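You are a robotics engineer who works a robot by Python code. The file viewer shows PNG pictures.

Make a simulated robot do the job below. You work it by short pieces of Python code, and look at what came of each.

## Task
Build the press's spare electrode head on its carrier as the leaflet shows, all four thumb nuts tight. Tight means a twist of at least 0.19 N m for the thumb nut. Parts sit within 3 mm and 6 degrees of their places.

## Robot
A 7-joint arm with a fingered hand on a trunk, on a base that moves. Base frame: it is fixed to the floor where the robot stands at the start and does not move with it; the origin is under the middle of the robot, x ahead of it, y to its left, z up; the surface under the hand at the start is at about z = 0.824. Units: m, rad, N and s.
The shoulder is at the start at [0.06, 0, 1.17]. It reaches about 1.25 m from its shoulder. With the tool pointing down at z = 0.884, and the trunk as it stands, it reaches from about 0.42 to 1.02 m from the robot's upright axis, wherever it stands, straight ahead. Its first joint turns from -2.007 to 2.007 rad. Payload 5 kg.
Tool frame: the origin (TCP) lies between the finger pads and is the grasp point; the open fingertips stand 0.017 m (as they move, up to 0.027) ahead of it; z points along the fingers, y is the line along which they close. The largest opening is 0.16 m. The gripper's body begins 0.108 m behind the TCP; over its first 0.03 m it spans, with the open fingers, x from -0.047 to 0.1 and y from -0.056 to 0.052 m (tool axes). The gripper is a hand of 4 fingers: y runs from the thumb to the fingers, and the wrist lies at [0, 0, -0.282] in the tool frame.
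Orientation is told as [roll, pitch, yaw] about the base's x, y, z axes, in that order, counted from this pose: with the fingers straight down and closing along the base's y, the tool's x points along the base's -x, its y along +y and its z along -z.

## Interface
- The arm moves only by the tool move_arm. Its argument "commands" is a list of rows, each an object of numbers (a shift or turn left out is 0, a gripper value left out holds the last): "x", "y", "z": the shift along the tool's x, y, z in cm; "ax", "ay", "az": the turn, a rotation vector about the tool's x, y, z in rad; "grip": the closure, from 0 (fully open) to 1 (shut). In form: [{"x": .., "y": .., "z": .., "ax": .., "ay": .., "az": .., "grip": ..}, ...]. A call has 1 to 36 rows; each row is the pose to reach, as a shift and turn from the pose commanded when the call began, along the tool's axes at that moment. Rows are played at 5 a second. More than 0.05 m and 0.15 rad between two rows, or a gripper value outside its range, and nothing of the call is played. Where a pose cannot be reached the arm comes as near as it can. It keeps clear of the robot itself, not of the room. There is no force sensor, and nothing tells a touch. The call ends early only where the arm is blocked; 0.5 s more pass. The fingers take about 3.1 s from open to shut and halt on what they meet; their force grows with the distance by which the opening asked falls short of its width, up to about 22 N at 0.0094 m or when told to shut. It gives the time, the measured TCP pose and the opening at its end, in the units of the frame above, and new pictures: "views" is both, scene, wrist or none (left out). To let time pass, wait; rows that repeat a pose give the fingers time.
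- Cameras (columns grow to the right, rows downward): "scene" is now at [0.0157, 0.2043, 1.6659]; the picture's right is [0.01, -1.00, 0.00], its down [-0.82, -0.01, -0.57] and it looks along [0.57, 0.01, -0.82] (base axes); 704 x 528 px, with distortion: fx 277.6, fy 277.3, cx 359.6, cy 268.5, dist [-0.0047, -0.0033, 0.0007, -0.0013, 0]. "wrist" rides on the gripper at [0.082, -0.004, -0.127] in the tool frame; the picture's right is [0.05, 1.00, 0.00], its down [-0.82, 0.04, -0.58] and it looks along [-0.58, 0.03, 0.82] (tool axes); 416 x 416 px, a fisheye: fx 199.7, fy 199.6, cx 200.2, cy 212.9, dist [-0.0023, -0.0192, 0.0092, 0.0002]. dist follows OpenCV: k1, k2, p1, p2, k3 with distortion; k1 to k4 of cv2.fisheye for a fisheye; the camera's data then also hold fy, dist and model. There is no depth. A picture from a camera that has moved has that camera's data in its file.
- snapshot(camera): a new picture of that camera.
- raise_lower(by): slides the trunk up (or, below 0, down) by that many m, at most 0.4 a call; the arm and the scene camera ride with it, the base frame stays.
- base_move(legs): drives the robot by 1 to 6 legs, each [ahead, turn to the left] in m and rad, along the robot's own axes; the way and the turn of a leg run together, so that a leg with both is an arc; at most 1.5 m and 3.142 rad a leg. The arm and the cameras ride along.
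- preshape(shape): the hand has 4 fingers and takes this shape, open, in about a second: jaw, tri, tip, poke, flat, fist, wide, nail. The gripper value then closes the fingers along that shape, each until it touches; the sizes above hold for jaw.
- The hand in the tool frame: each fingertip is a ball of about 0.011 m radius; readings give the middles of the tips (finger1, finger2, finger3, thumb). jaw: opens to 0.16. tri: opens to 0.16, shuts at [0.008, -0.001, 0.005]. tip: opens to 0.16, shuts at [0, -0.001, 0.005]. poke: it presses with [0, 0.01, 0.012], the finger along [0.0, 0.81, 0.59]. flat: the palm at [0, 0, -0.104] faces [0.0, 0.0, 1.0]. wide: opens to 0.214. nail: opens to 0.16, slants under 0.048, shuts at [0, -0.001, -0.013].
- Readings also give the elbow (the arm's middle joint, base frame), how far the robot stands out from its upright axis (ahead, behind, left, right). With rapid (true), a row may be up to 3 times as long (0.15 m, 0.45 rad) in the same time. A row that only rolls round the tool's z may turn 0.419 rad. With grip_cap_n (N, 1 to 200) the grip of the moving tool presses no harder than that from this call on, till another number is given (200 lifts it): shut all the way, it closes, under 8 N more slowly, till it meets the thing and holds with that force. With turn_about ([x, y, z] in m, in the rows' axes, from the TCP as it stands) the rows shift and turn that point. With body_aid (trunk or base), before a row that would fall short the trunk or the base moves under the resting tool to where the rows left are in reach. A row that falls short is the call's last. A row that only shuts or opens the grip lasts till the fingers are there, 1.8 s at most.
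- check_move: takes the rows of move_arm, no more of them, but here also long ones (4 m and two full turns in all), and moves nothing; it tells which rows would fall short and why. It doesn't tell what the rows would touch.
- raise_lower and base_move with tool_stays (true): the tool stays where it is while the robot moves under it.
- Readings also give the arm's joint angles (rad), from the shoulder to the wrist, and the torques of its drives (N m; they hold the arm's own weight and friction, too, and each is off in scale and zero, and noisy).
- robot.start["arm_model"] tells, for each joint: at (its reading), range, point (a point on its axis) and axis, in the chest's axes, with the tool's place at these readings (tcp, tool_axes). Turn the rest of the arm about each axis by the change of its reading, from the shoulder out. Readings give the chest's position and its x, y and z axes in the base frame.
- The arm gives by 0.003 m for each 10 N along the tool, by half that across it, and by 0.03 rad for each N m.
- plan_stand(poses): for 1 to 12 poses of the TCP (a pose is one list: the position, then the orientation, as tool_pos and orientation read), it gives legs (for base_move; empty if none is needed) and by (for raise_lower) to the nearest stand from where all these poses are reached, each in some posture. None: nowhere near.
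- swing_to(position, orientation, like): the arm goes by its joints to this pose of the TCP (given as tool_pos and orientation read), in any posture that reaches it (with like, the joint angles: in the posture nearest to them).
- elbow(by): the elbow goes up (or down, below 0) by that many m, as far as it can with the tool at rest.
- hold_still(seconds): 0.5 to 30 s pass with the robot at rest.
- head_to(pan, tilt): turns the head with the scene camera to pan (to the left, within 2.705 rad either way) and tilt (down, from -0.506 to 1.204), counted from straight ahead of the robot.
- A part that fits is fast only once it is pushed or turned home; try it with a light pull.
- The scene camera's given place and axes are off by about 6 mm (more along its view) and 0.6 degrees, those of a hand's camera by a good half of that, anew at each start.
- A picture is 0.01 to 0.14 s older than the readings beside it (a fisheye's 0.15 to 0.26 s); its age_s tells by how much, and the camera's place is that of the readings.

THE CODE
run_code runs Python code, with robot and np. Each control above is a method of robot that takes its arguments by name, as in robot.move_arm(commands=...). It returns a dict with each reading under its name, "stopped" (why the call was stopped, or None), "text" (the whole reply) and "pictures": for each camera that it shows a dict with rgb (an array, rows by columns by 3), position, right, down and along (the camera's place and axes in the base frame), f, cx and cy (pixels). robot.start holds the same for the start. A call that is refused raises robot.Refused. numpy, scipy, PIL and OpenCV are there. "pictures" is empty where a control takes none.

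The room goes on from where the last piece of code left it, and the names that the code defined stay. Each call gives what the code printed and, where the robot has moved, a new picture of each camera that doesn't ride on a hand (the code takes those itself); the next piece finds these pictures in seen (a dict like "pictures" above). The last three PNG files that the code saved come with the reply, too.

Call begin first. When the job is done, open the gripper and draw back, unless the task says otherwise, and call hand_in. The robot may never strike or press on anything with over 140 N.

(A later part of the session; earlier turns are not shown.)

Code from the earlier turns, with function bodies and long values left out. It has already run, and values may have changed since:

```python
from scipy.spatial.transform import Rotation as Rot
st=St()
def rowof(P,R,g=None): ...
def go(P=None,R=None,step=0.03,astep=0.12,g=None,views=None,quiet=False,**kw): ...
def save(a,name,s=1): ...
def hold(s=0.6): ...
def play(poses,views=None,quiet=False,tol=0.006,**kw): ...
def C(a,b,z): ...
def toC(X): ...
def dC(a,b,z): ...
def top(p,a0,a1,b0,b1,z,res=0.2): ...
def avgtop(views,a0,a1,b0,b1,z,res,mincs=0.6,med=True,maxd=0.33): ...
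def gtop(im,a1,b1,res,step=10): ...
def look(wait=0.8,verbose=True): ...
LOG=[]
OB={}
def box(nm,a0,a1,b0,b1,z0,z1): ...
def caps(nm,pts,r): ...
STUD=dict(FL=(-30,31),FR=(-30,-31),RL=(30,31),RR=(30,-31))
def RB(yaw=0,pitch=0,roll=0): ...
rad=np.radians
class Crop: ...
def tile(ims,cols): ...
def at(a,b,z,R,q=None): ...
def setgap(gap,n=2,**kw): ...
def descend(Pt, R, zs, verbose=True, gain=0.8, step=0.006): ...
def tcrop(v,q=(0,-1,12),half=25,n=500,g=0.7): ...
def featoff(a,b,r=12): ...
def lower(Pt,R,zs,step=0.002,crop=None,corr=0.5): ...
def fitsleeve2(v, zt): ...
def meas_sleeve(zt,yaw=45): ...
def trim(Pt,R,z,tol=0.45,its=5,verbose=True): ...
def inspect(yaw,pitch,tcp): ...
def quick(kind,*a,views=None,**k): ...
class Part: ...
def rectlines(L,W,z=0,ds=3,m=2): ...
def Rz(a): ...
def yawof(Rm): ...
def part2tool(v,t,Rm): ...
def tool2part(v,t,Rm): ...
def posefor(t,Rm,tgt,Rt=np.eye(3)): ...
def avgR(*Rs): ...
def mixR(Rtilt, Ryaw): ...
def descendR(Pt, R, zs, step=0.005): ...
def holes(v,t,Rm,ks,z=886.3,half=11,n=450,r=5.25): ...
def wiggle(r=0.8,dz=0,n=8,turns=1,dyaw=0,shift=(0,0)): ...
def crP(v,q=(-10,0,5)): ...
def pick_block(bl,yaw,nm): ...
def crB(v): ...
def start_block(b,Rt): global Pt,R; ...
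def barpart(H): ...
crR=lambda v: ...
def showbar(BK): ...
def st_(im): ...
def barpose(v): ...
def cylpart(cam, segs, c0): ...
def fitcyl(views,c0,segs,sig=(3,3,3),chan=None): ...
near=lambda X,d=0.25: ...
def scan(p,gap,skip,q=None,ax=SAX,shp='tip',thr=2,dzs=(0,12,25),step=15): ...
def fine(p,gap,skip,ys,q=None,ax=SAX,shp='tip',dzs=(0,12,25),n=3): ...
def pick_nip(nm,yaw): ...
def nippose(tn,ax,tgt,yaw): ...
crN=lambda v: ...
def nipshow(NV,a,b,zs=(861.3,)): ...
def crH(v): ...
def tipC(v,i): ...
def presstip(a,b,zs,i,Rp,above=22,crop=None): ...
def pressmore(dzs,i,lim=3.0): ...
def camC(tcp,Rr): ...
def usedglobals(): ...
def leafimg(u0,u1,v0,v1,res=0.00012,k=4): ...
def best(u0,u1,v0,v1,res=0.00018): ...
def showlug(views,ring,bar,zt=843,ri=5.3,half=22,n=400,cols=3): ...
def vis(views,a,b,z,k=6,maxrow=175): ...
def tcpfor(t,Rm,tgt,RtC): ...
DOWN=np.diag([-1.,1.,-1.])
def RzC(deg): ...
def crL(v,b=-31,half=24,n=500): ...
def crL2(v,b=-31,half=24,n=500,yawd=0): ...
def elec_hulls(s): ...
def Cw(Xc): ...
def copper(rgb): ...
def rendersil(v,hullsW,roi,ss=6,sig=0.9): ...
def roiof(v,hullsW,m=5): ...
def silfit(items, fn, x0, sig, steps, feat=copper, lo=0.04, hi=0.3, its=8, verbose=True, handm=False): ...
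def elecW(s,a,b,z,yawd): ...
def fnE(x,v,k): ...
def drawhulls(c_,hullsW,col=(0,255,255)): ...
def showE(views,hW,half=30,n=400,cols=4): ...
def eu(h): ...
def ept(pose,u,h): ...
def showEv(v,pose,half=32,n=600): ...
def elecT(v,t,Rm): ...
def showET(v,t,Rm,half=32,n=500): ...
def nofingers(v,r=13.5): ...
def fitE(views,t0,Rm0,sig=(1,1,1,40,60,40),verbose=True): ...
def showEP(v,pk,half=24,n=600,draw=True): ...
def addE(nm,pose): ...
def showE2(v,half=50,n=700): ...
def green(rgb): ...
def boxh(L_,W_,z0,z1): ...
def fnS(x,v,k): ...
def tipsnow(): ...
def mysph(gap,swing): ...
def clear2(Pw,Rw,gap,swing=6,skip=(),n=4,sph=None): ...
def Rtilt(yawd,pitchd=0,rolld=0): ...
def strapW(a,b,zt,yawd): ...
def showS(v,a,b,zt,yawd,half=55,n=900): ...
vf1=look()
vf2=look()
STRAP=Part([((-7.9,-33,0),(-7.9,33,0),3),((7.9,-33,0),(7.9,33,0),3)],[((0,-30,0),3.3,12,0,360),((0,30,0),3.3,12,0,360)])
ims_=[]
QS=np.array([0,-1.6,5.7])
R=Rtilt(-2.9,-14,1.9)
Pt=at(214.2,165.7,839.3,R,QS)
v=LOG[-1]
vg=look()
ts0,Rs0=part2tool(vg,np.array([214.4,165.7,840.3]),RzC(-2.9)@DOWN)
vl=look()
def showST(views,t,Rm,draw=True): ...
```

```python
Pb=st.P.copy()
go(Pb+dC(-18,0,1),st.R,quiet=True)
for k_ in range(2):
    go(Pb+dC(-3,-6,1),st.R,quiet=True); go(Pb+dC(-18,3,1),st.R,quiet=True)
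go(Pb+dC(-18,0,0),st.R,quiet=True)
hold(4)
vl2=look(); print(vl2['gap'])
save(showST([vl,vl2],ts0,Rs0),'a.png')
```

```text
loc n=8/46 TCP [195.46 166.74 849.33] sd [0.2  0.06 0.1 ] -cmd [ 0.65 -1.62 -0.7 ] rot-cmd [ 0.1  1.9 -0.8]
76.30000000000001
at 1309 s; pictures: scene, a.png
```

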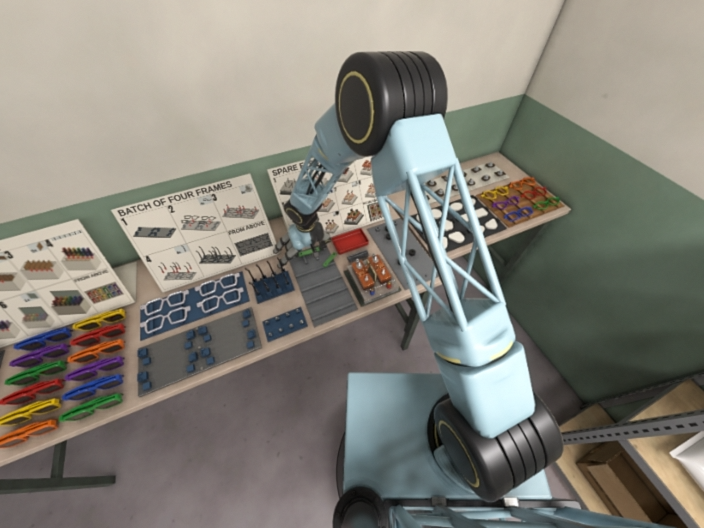

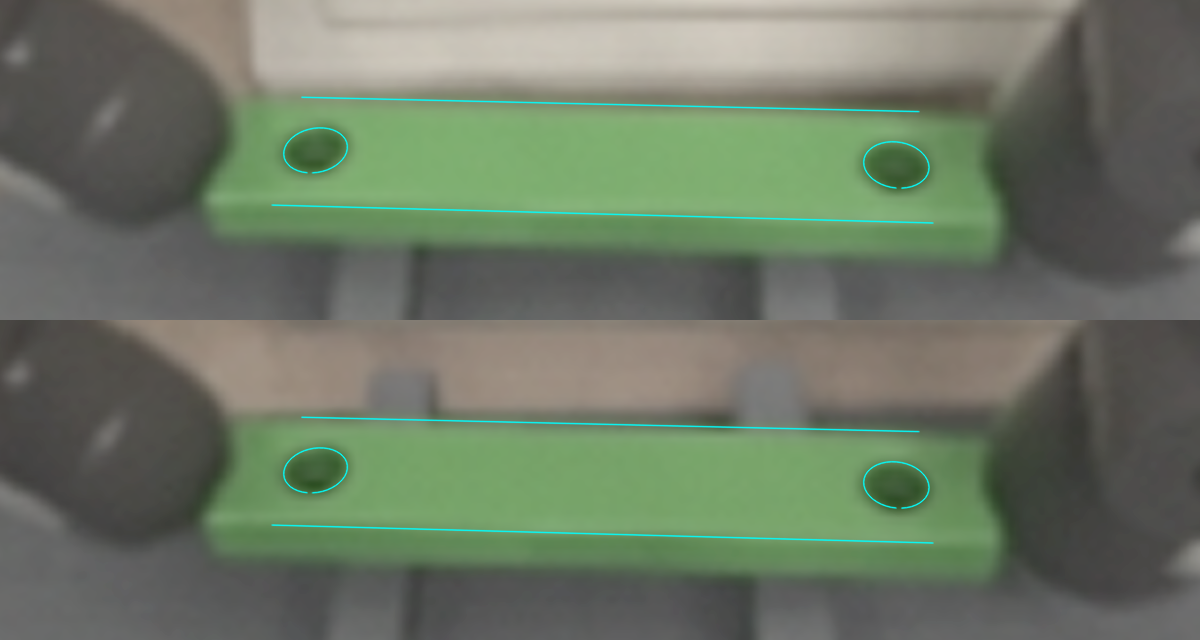

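```python
ts,Rs=STRAP.fit([vl,vl2],ts0,Rs0,sig=(1,1,0.5,10,20,30))
OB.pop('stF')
print(ts)
# stud positions from recent views
for k_ in STUD: print(k_,STUD[k_])
SLp=np.array([0,31.25,908.7])
Pt,R=tcpfor(ts,Rs,SLp,RzC(-90)@DOWN)
print(toC(Pt), clear2(Pt,R,76,2.5), toC(Pt+R@np.array([0,0.048,0.0068])))
go(st.P+np.array([0,0,0.05]),st.R,step=0.01,quiet=True)
Rr=Rtilt(-25,-14,1.9); Pq=at(150,110,930,Rr,QS); print(clear2(Pq,Rr,76,2.5,n=2))
go(st.P+dC(0,-40,20),st.R,step=0.012,quiet=True)
go(Pq,Rr,step=0.012,astep=0.06,quiet=True); print(st.r['finger_gap'])
Rr=Rtilt(-70,-14,1.9); Pq=at(60,90,950,Rr,QS); print(clear2(Pq,Rr,76,2.5,n=2))
go(Pq,Rr,step=0.012,astep=0.06,quiet=True); print(st.r['finger_gap'])
go(Pt+dC(0,25,35),R,step=0.012,astep=0.06,quiet=True); print(st.r['finger_gap'])
go(Pt+dC(0,0,30),R,step=0.008,quiet=True)
descend(Pt,R,[20,12])
def showSP(v,b,t,Rm,half=48,n=1200):
    c_=Crop(v,C(0,b,905),half,n,up=(0,0,1))
    tC_,RC_=tool2part(v,t,Rm)
    for s_ in (-30,30):
        c_.circ(C(*(tC_+RC_[:,1]*s_)),3.3); c_.circ(C(s_,b,905),3,col=(255,255,0)); c_.circ(C(s_,b,886.3),5.25,col=(255,255,0))
    return c_.im
save(showSP(LOG[-1],31.25,ts,Rs),'a.png')
```

```text
fit t [-0.01 -1.24  5.88] d [ 0.1  0.1  0.3  5.1 25.5  8.2] sd [0.2 0.1 0.3 9.3 7.2 5.8] n 135 res 0.19
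[-0.0129 -1.2433  5.8835]
FL (-30, 31)
FR (-30, -31)
RL (30, 31)
RR (30, -31)
[  1.0146  32.8416 914.4096] [(0.9, 'lugL', 'f0'), (3.3, 'studFL', 'th'), (5.9, 'studRL', 'f0'), (11.9, 'blockL', 'th')] [ 49.2406  31.857  909.5596]
[(43.5, 'temple141', 'i30'), (70.2, 'lugL', 'th')]
0.0763
[(46.1, 'studRL', 'th'), (54.0, 'eLt', 'th')]
0.0763
0.0763
 z+20.0 true-aim [ 0.13 -0.07 -0.73] mrad [-1.1  2.3  3.9] gap 76.3
 z+12.0 true-aim [ 0.2  -0.58 -0.42] mrad [-1.2  3.3  3.5] gap 76.3
at 1322 s; pictures: scene, a.png
```

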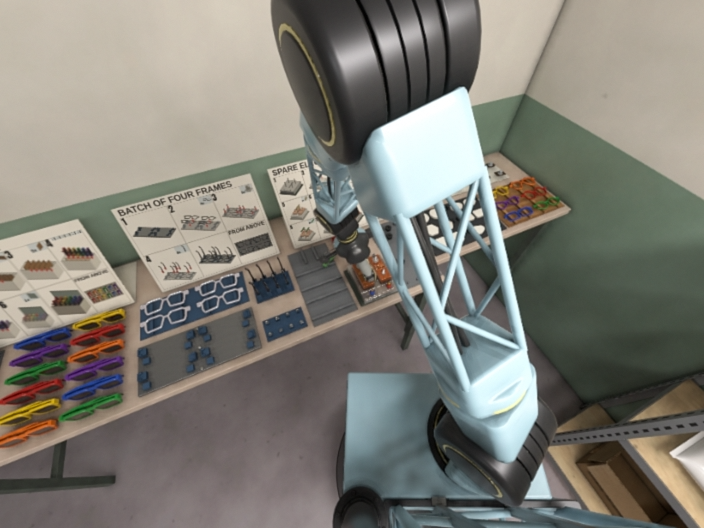

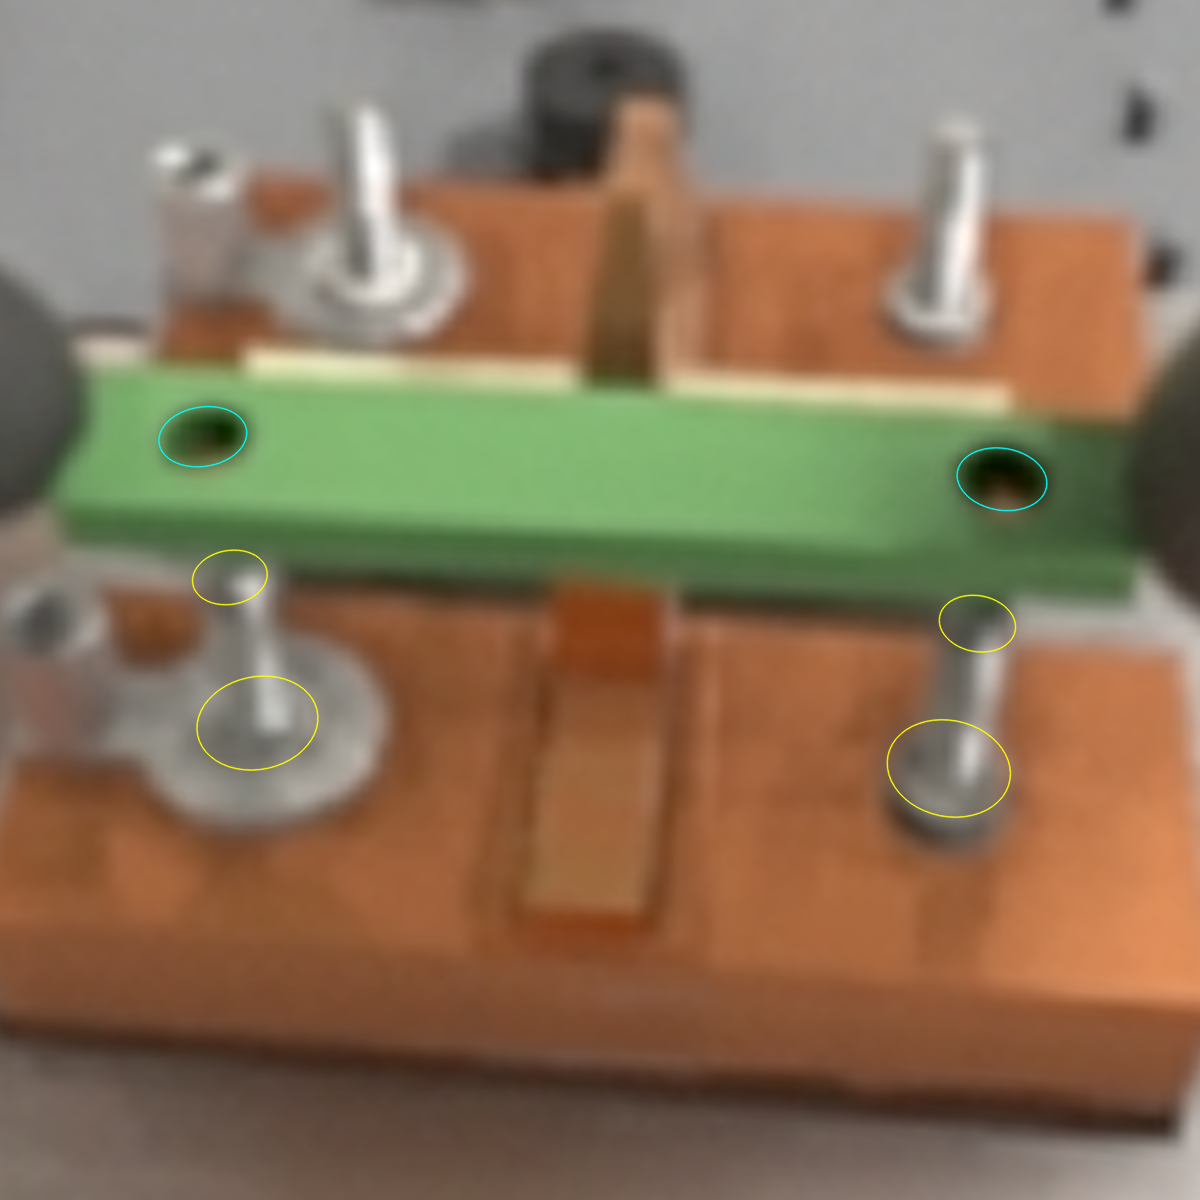

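```python
Pt=Pt+dC(-0.15,0,0)
descend(Pt,R,[7])
trim(Pt,R,5.5,tol=0.4,its=4)
SVW=[LOG[-1]]
for z_ in (4,2.5,1.2):
    lower(Pt,R,[z_],corr=0.3); SVW.append(LOG[-1])
    t_,R_=STRAP.fit([LOG[-1]],ts,Rs,sig=(1,1,1,20,20,30))
save(showST(SVW,ts,Rs),'a.png')
```

```text
z+7.0 true-aim [-0.38  0.21 -0.6 ] mrad [0.  2.6 3.6] gap 76.3
  trim by [ 0.23 -0.12 -0.27] -> [-0.4   0.15  0.94]
  trim by [ 0.24 -0.09 -0.28] -> [ 0.74 -0.05  0.7 ]
  trim by [-0.44  0.03 -0.21] -> [ 0.75 -0.06  0.81]
  trim by [-0.45  0.04 -0.24] -> [-0.59 -0.44  0.47]
 cmd z+4.0 true [-0.    0.85  3.31] dz -0.69 mrad [-4.1  2.   4. ] gap 76.3 tq [-29.85, -9.08, -0.37]
fit t [-0.21 -1.24  6.11] d [ -0.2  -0.    0.2   4.3 -17.7   1.5] sd [ 0.3  0.2  0.5 17.1  9.6 10.1] n 67 res 0.16
 cmd z+2.5 true [-0.03  0.13  2.06] dz -0.44 mrad [-2.7  3.   3.8] gap 76.2 tq [-29.48, -9.57, -0.25]
fit t [-0.19 -1.29  6.15] d [-0.2 -0.   0.3  0.3  8.5 -1.2] sd [ 0.3  0.2  0.5 17.1  9.4 10.4] n 67 res 0.16
 cmd z+1.2 true [0.19 0.54 0.98] dz -0.22 mrad [-4.3  3.5  3.1] gap 76.2 tq [-29.74, -9.09, -0.31]
fit t [-0.28 -1.3   6.31] d [-0.3 -0.1  0.4  4.1  3.4  1.1] sd [ 0.3  0.2  0.5 17.3  9.8 10.6] n 66 res 0.19
at 1331 s; pictures: scene, a.png
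```

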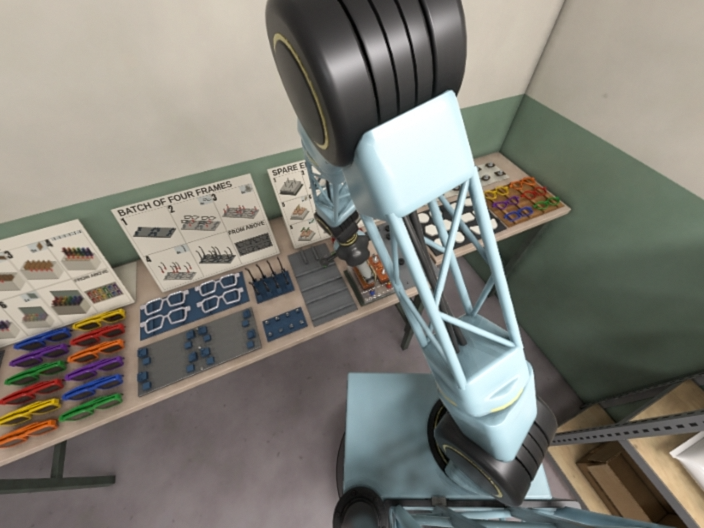

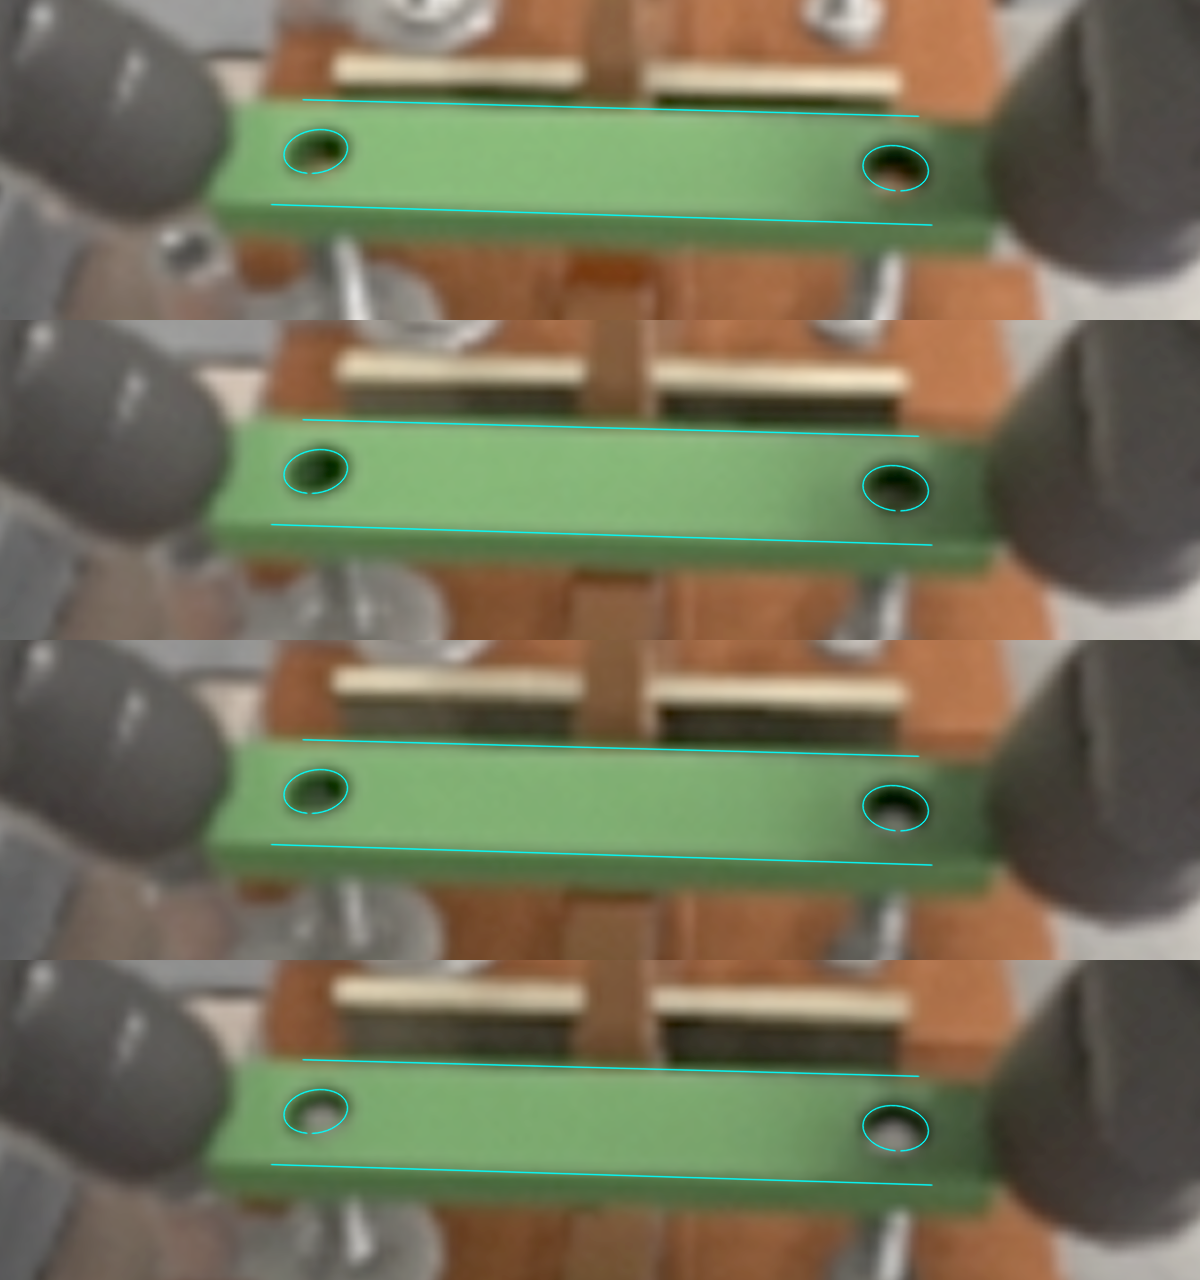

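```python
lower(Pt,R,[0.3],corr=0.3); va=LOG[-1]
setgap(88,3); hold(0.8)
vb=look()
go(st.P+np.array([0,0,0.025]),st.R,step=0.008,quiet=True)
vc=look()
def showSF(v,b,zt=891.3,half=52,n=900):
    c_=Crop(v,C(0,b,zt),half,n,up=(0,0,1)); drawhulls(c_,[Cw(boxh(80,15.8,zt-5,zt)+np.array([0,b,0]))]); return c_.im[150:750]
save(np.vstack([showSF(va,31.25),showSF(vb,31.25),showSF(vc,31.25)]),'a.png')
```

```text
cmd z+0.3 true [ 0.26  0.44 -0.26] dz -0.56 mrad [-2.8  2.5  3.7] gap 76.2 tq [-29.52, -9.75, -0.43]
gap 0.0877 [[0.0301, 0.1221, -0.0122], [-0.0003, 0.0539, 0.0061], [-0.0292, 0.1235, -0.0132], [0.0002, -0.0563, 0.0041]]
loc n=4/196 TCP [  1.18  33.3  914.15] sd [0.12 0.11 0.14] -cmd [ 1.6  -1.34 -0.56] rot-cmd [-2.8  2.9  3.8]
loc n=4/198 TCP [  1.56  32.74 939.8 ] sd [0.14 0.12 0.16] -cmd [ 1.98 -1.9   0.09] rot-cmd [-1.5  3.7  3.7]
at 1337 s; pictures: scene, a.png
```

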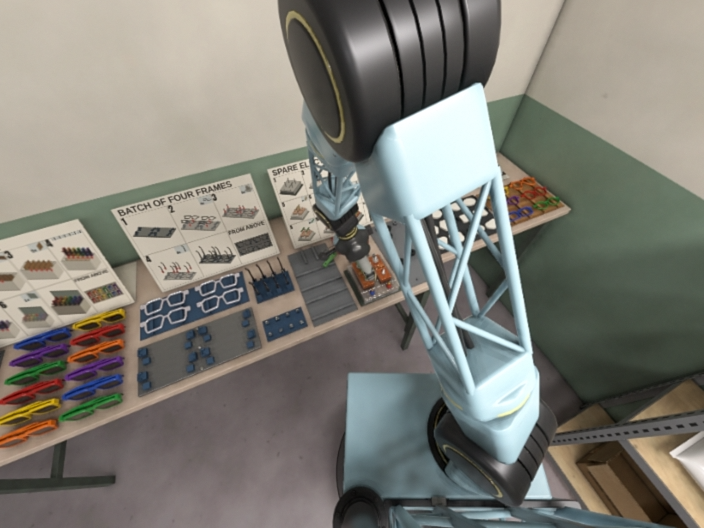

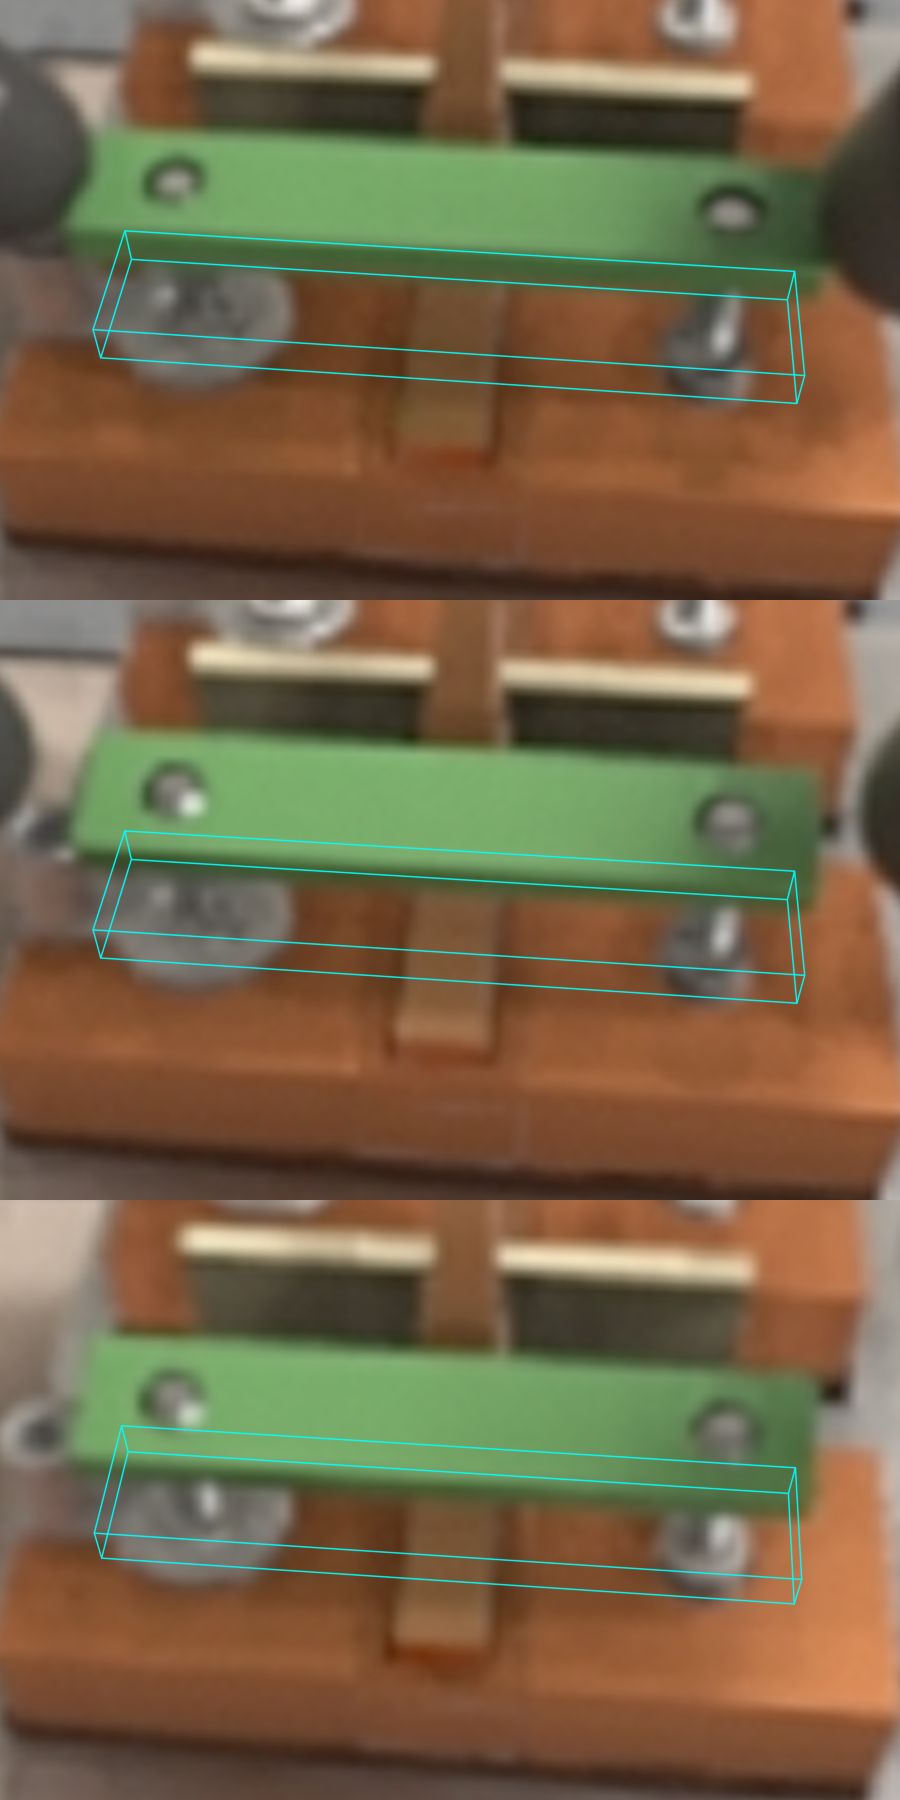

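```python
box('strapL',-40,40,23,39.5,886,908)
go(st.P+np.array([0,0,0.04]),st.R,quiet=True)
setgap(114,6)
R=Rtilt(0,0,1.5); Pt=at(0,0.3,878.5,R,QS)
print([clear2(Pt+np.array([0,0,z_]),R,114,6,n=3) for z_ in (0.07,0.04,0.02,0)], clear2(Pt,R,98,6,skip=('blockL','blockR'),n=4))
go(C(0,15,995),RB(rad(-45)),quiet=True)
go(Pt+np.array([0,0,0.1]),R,quiet=True)
descend(Pt,R,[60,30,10,0])
v=LOG[-1]; print([tipC(v,i).round(1) for i in range(4)])
def showA(v,half=62,n=800): return Crop(v,C(0,0,890),half,n,up=(0,0,1)).im
save(showA(v),'a.png')
```

```text
gap 0.1122 [[0.0301, 0.1225, -0.0127], [0.0007, 0.0668, 0.0056], [-0.0292, 0.1235, -0.0132], [0.0003, -0.0685, 0.0055]]
[[(40.4, 'strapL', 'f0'), (46.6, 'studFR', 'th'), (46.6, 'studRR', 'th')], [(21.1, 'strapL', 'f0'), (24.7, 'eRf', 'th'), (25.8, 'blockR', 'th')], [(9.8, 'blockR', 'th'), (10.6, 'eRf', 'th'), (14.5, 'blockL', 'f0')], [(4.0, 'carrier', 'th'), (4.6, 'blockR', 'th'), (7.4, 'plateR', 'th')]] [(-0.4, 'eRf', 'th'), (1.8, 'plateR', 'th'), (3.4, 'eLf', 'f0'), (4.0, 'carrier', 'th')]
 z+60.0 true-aim [-1.98  0.05 -0.66] mrad [-3.4  0.8 -2.5] gap 112.2
 z+30.0 true-aim [ 0.49 -0.    0.01] mrad [-3.9  0.6 -2.3] gap 112.2
 z+10.0 true-aim [ 0.4   0.03 -0.6 ] mrad [-5.5 -0.5 -2.9] gap 112.2
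 z+0.0 true-aim [-0.27  0.52 -0.31] mrad [-5.  -0.7 -2.8] gap 112.2
[array([-30. , 124.6, 899.2]), array([ -0.8,  69.2, 879.7]), array([ 29.3, 125.4, 899.8]), array([ -0.8, -66.1, 877. ])]
at 1352 s; pictures: scene, a.png
```

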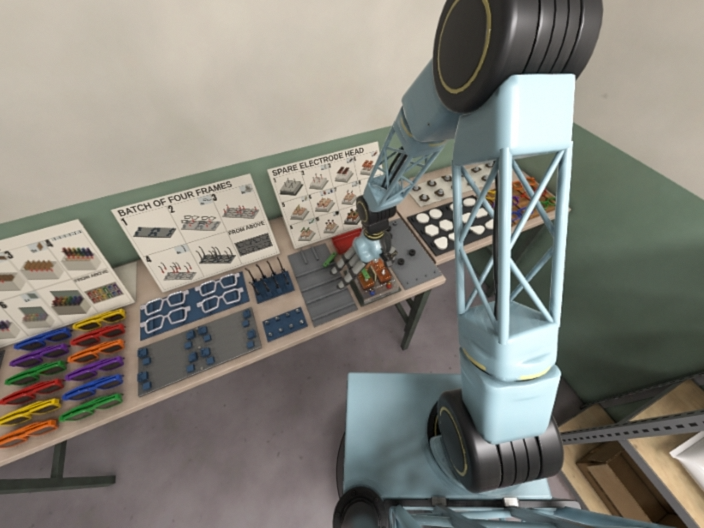

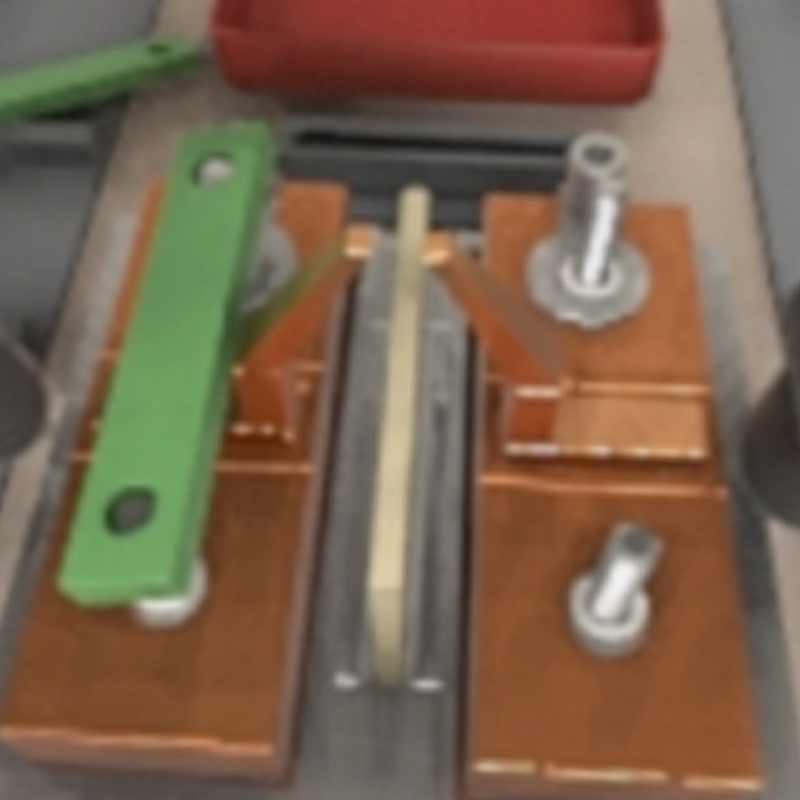

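```python
go(st.P+dC(0,-0.8,0),st.R,quiet=True)
v0_=look()
play([(st.P,st.R,1.0)]*2,grip_cap_n=7,quiet=True); hold(1.5)
v1_=look(); print([tipC(v1_,i).round(1) for i in range(4)], v1_['gap'])
setgap(114,4)
v2_=look()
save(tile([showA(v0_,n=700),showA(v2_,n=700)],2),'a.png')
```

```text
loc n=1/264 TCP [ -0.61   1.52 883.68] sd [0.07 0.08 0.1 ] -cmd [ 0.28 -1.24 -0.93] rot-cmd [-5.7 -0.1 -3. ]
loc n=1/256 TCP [ -0.47   1.64 883.33] sd [0.07 0.08 0.1 ] -cmd [ 0.42 -1.12 -1.29] rot-cmd [ 0.7  0.6 -2.5]
[array([-30.4,  97.4, 881.8]), array([ -0.3,  53.1, 879.1]), array([ 30.1,  96.1, 880.4]), array([ -0.5, -56.1, 876.9])] 101.1
gap 0.1165 [[0.0301, 0.1247, -0.015], [-0.0003, 0.0667, 0.0072], [-0.0302, 0.1249, -0.0149], [0.0001, -0.0716, 0.0048]]
loc n=1/266 TCP [ -0.48   1.46 883.8 ] sd [0.08 0.08 0.1 ] -cmd [ 0.41 -1.3  -0.81] rot-cmd [-1.4  0.8 -2.7]
at 1364 s; pictures: scene, a.png
```

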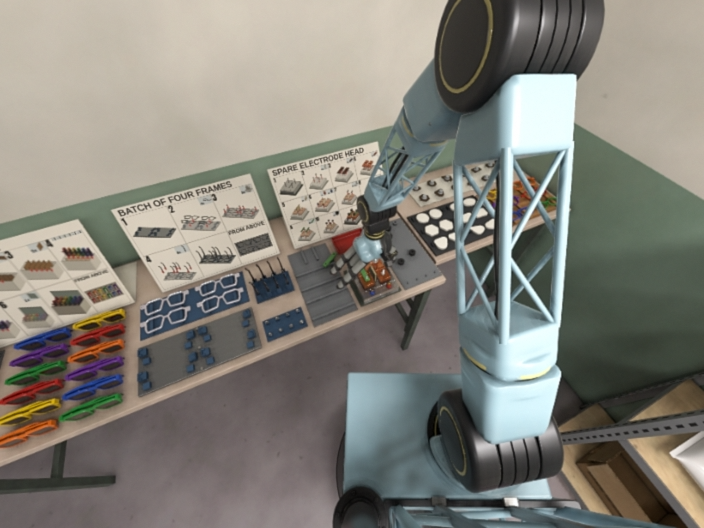

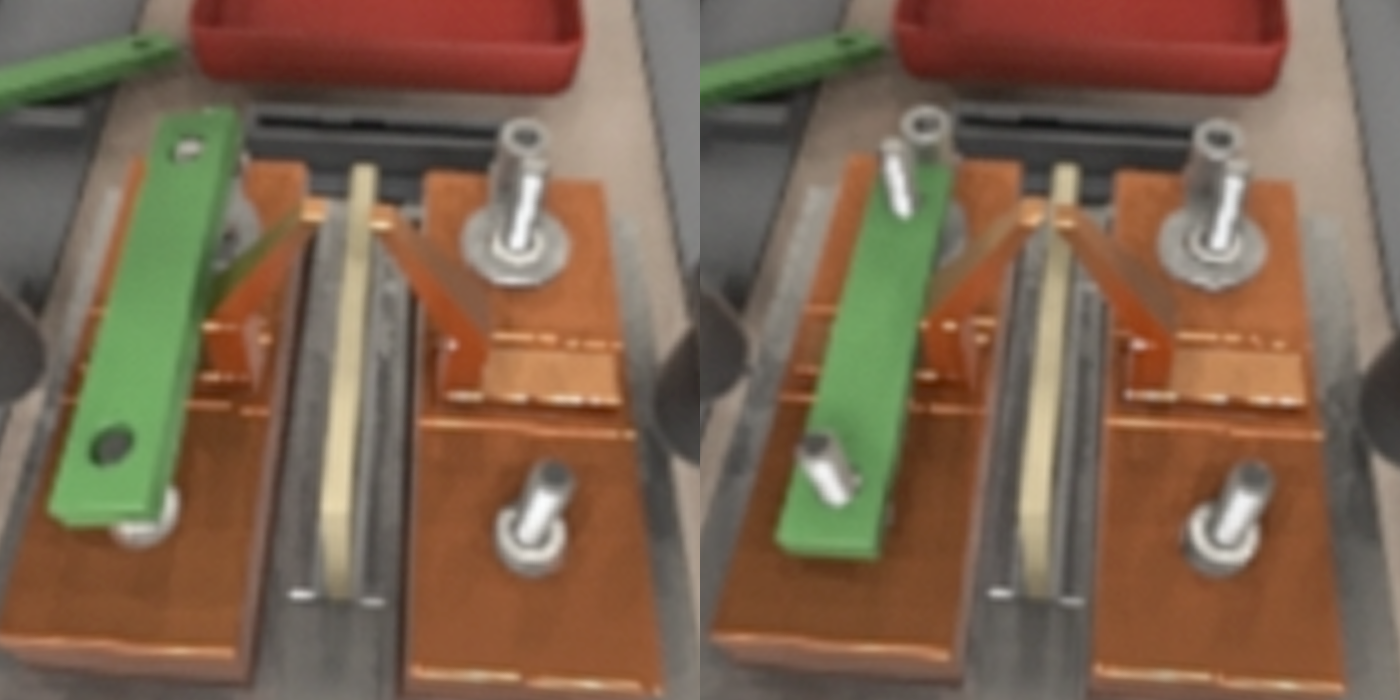

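```python
save(tile([tcrop(v_,(0,0,8),80,700).im for v_ in (v0_,v1_)],2),'b.png')
print(np.array(v1_['tips'])*1000, v1_['gap'])
go(st.P+np.array([0,0,0.03]),st.R,step=0.01,quiet=True)
go(C(20,0,975),RB(0),quiet=True)
AV=[]
for (aa,bb,zz) in [(75,4,960),(70,35,960),(70,-28,960)]:
    go(C(aa,bb,zz),RB(0),quiet=True); AV.append(look())
save(np.hstack([gtop(avgtop(AV,-60,60,-60,60,883.2,0.15),60,60,0.15,5),gtop(top(AV[0],-60,60,-30,30,926.5,0.15),60,30,0.15,5)]),'a.png')
```

```text
[[ 30.2  95.6   4.1]
 [  0.   51.3   5.6]
 [-30.3  94.4   5.5]
 [ -0.1 -57.9   4.9]] 101.1
loc n=16/314 TCP [ 73.53   2.77 959.35] sd [0.12 0.09 0.08] -cmd [-1.47 -1.23 -0.65] rot-cmd [-0.8 -1.2 -1.5]
loc n=15/300 TCP [ 70.89  34.51 960.14] sd [0.12 0.09 0.08] -cmd [ 0.89 -0.49  0.14] rot-cmd [-1.1 -0.2 -1.3]
loc n=16/319 TCP [ 69.28 -28.57 959.71] sd [0.12 0.09 0.09] -cmd [-0.72 -0.57 -0.29] rot-cmd [-0.3 -1.  -1.4]
at 1371 s; pictures: scene, b.png, a.png
```

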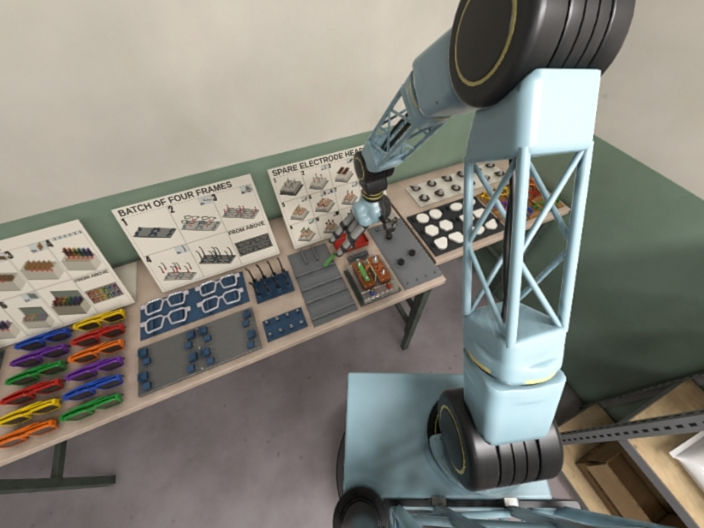

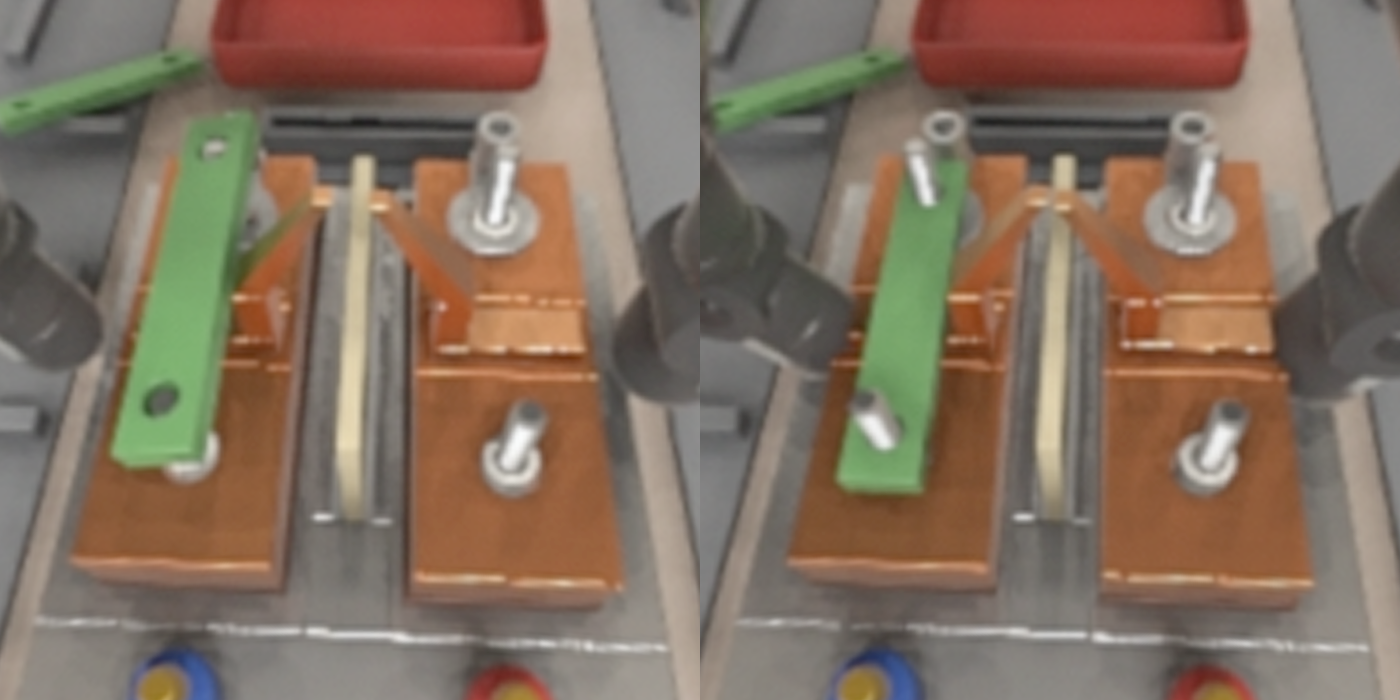

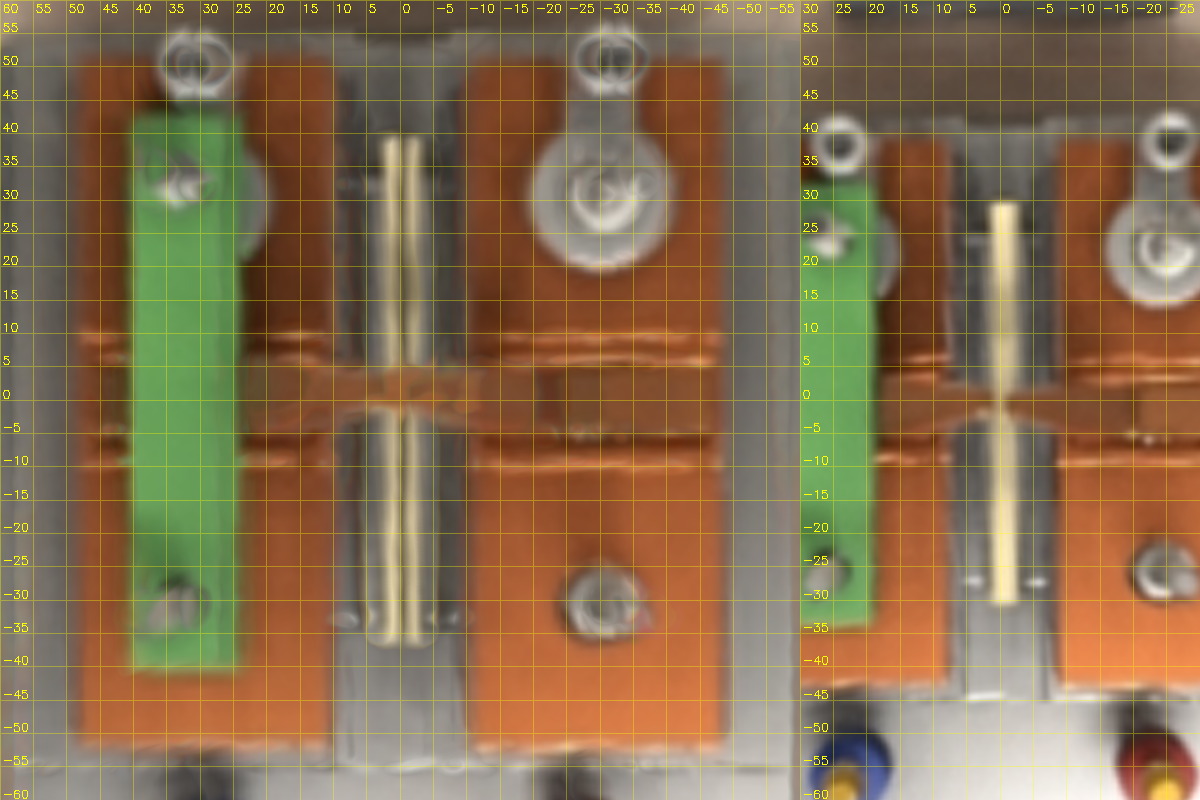

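```python
box('strapL',-40,40,23,39.5,886,892)
OB['blockL']=('box',np.array([-52,10,867.]),np.array([52,49,883.3])); OB['blockR']=('box',np.array([-52,-49,867.]),np.array([52,-10,883.3]))
print(OB['carrier'],OB['bholder'])
featoff(0,0,75)
setgap(28,6)
FV=[]
for (aa,bb,zz,yw_,pp) in [(160,90,935,0,0),(150,85,905,-51,0),(120,70,925,-110,0),(150,100,900,-20,-25)]:
    Rr=RB(rad(yw_),rad(pp)); cl=clear2(C(aa,bb,zz),Rr,28,0,n=2); print(cl)
    if cl[0][0]>14: go(C(aa,bb,zz),Rr,quiet=True); FV.append(look())
def poseF(x): return np.array(x[:3]), (Rot.from_euler('ZYX',x[3:6],degrees=True).as_matrix())
def fnF(x,v,k):
    t_,R_=poseF(x); return [Cw(boxh(80,x[6],-x[7],0)@R_.T+t_)]
FVV=FV+[vf1,vf2,vl2]
xF=silfit([(v_,0) for v_ in FVV],fnF,[136,105,835,-51,9,0,16,5.5],[3,3,3,5,5,8,0.3,0.5],[0.3,0.3,0.3,0.5,0.5,1,0.3,0.3],feat=green,lo=0.03,hi=0.40,its=12)
ims_=[]
for v_ in FV:
    c_=Crop(v_,C(*xF[:3]),50,600,up=(0,0,1)); drawhulls(c_,fnF(xF,0,0)); t_,R_=poseF(xF)
    for s_ in (-30,30): c_.circ(C(*(t_+R_[:,0]*s_)),3.3)
    ims_.append(c_.im)
save(tile(ims_,2),'a.png')
```

```text
('box', array([-87, -65, 826]), array([ 61,  65, 861])) ('box', array([ 98, -40, 826]), array([126,  40, 840]))
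gap 0.028 [[0.0295, 0.1241, -0.0156], [-0.0004, 0.0242, 0.0064], [-0.0302, 0.1249, -0.0149], [-0.0003, -0.0272, 0.0045]]
[(52.5, 'temple141', 'i30'), (70.5, 'temple85', 'i30')]
loc n=19/197 TCP [159.89  89.64 934.98] sd [0.12 0.07 0.1 ] -cmd [-0.11 -0.36 -0.02] rot-cmd [-0.3 -0.4 -1.8]
[(18.0, 'leaflet', 'i-30'), (44.5, 'tray', 'th')]
loc n=6/220 TCP [150.55  83.46 906.29] sd [0.15 0.08 0.1 ] -cmd [ 0.55 -1.54  1.29] rot-cmd [0.9 2.  2.1]
[(43.7, 'leaflet', 'i30'), (51.3, 'blockL', 'th')]
loc n=9/260 TCP [121.82  68.55 924.43] sd [0.13 0.07 0.08] -cmd [ 1.82 -1.45 -0.57] rot-cmd [-0.4 -1.5  0.9]
[(37.8, 'tray', 'th'), (39.5, 'temple141', 'i30')]
loc n=11/152 TCP [150.17  98.78 899.48] sd [0.12 0.07 0.09] -cmd [ 0.17 -1.22 -0.52] rot-cmd [-3.6  3.4  2.3]
x [137.38 104.97 835.05 -50.81   9.19 -13.46  15.62   5.71] 
sd [0.07 0.05 0.11 0.06 0.16 0.72 0.08 0.17] rms 0.133 its 12
at 1389 s; pictures: scene, a.png
```

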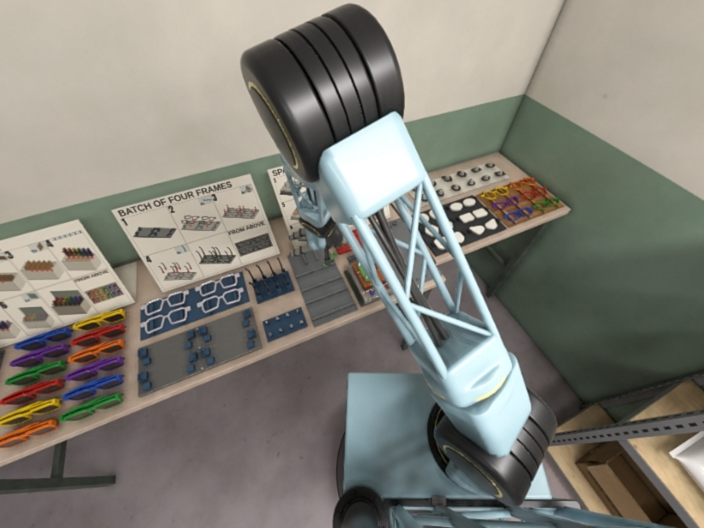

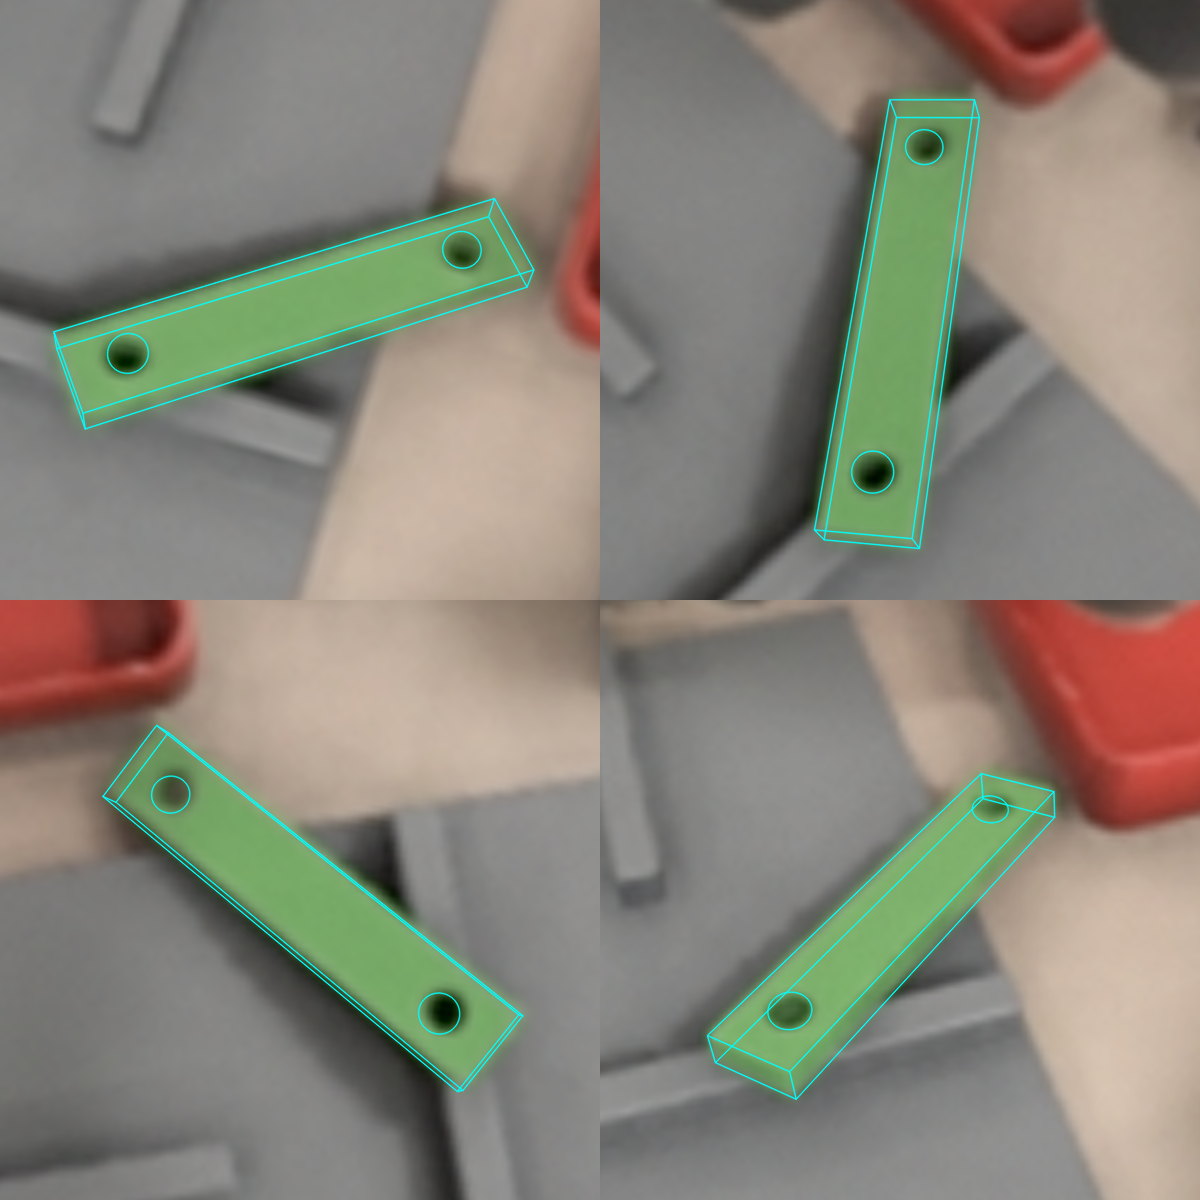

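```python
for i_,bb in enumerate((146,188)): box('srail%d'%i_,154,228,bb-4,bb+4,826,834.3)
tF,RF=poseF(xF)
pc=tF+RF[:,0]*-33.0
print('pinch top centre',pc,'edges',pc+RF[:,1]*7.8,pc-RF[:,1]*7.8)
R=Rtilt(-50.8,0,0); QP=np.array([0,-1.3,5.2])
Pt=at(pc[0],pc[1],840.3,R,QP)
for gp_,sw in ((26,0),(12,6)):
    print(gp_,clear2(Pt,R,gp_,sw,skip=('stfall',),n=6))
Rr=Rtilt(0,-9,0)
for gp_,sw in ((12,6),(24,6)): print(clear2(at(-19,152,840.5,Rr,QP),Rr,gp_,sw,skip=('stfall',),n=5))
Rr=Rtilt(-90,0,1.9); print(clear2(at(20,152,840,Rr,QS),Rr,100,2.5,skip=('stfall',),n=5),clear2(at(20,152,840,Rr,QS),Rr,76,2.5,skip=('stfall',),n=5))
```

```text
pinch top centre [116.7939 130.2126 840.3254] edges [122.4897 135.2311 838.5333] [111.098  125.194  842.1175]
26 [(1.9, 'table', 'th'), (2.5, 'rail0', 'th'), (6.6, 'srail0', 'f0'), (15.2, 'srail1', 'i-30'), (16.4, 'leaflet', 'i-30'), (25.6, 'rail1', 'th')]
12 [(-2.0, 'rail0', 'th'), (1.9, 'table', 'th'), (5.6, 'srail1', 'i-30'), (8.4, 'srail0', 'i-30'), (16.4, 'leaflet', 'i-30'), (30.0, 'rail1', 'th')]
[(-3.7, 'screws', 'i30'), (-0.4, 'table', 'i30'), (1.7, 'rail2', 'th'), (5.1, 'rail3', 'i30'), (26.7, 'rail1', 'i-30')]
[(-3.7, 'screws', 'i30'), (-0.4, 'table', 'i30'), (1.7, 'rail2', 'th'), (5.1, 'rail3', 'i30'), (26.7, 'rail1', 'i-30')]
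[(0.1, 'table', 'th'), (6.0, 'rail3', 'th'), (14.6, 'rail0', 'i30'), (18.3, 'srail1', 'i30'), (18.5, 'rail1', 'f0')] [(0.5, 'table', 'th'), (7.0, 'rail1', 'f0'), (10.3, 'rail2', 'th'), (14.1, 'rail3', 'th'), (14.6, 'rail0', 'i30')]
at 1389 s; pictures: none, as the robot has not moved
```

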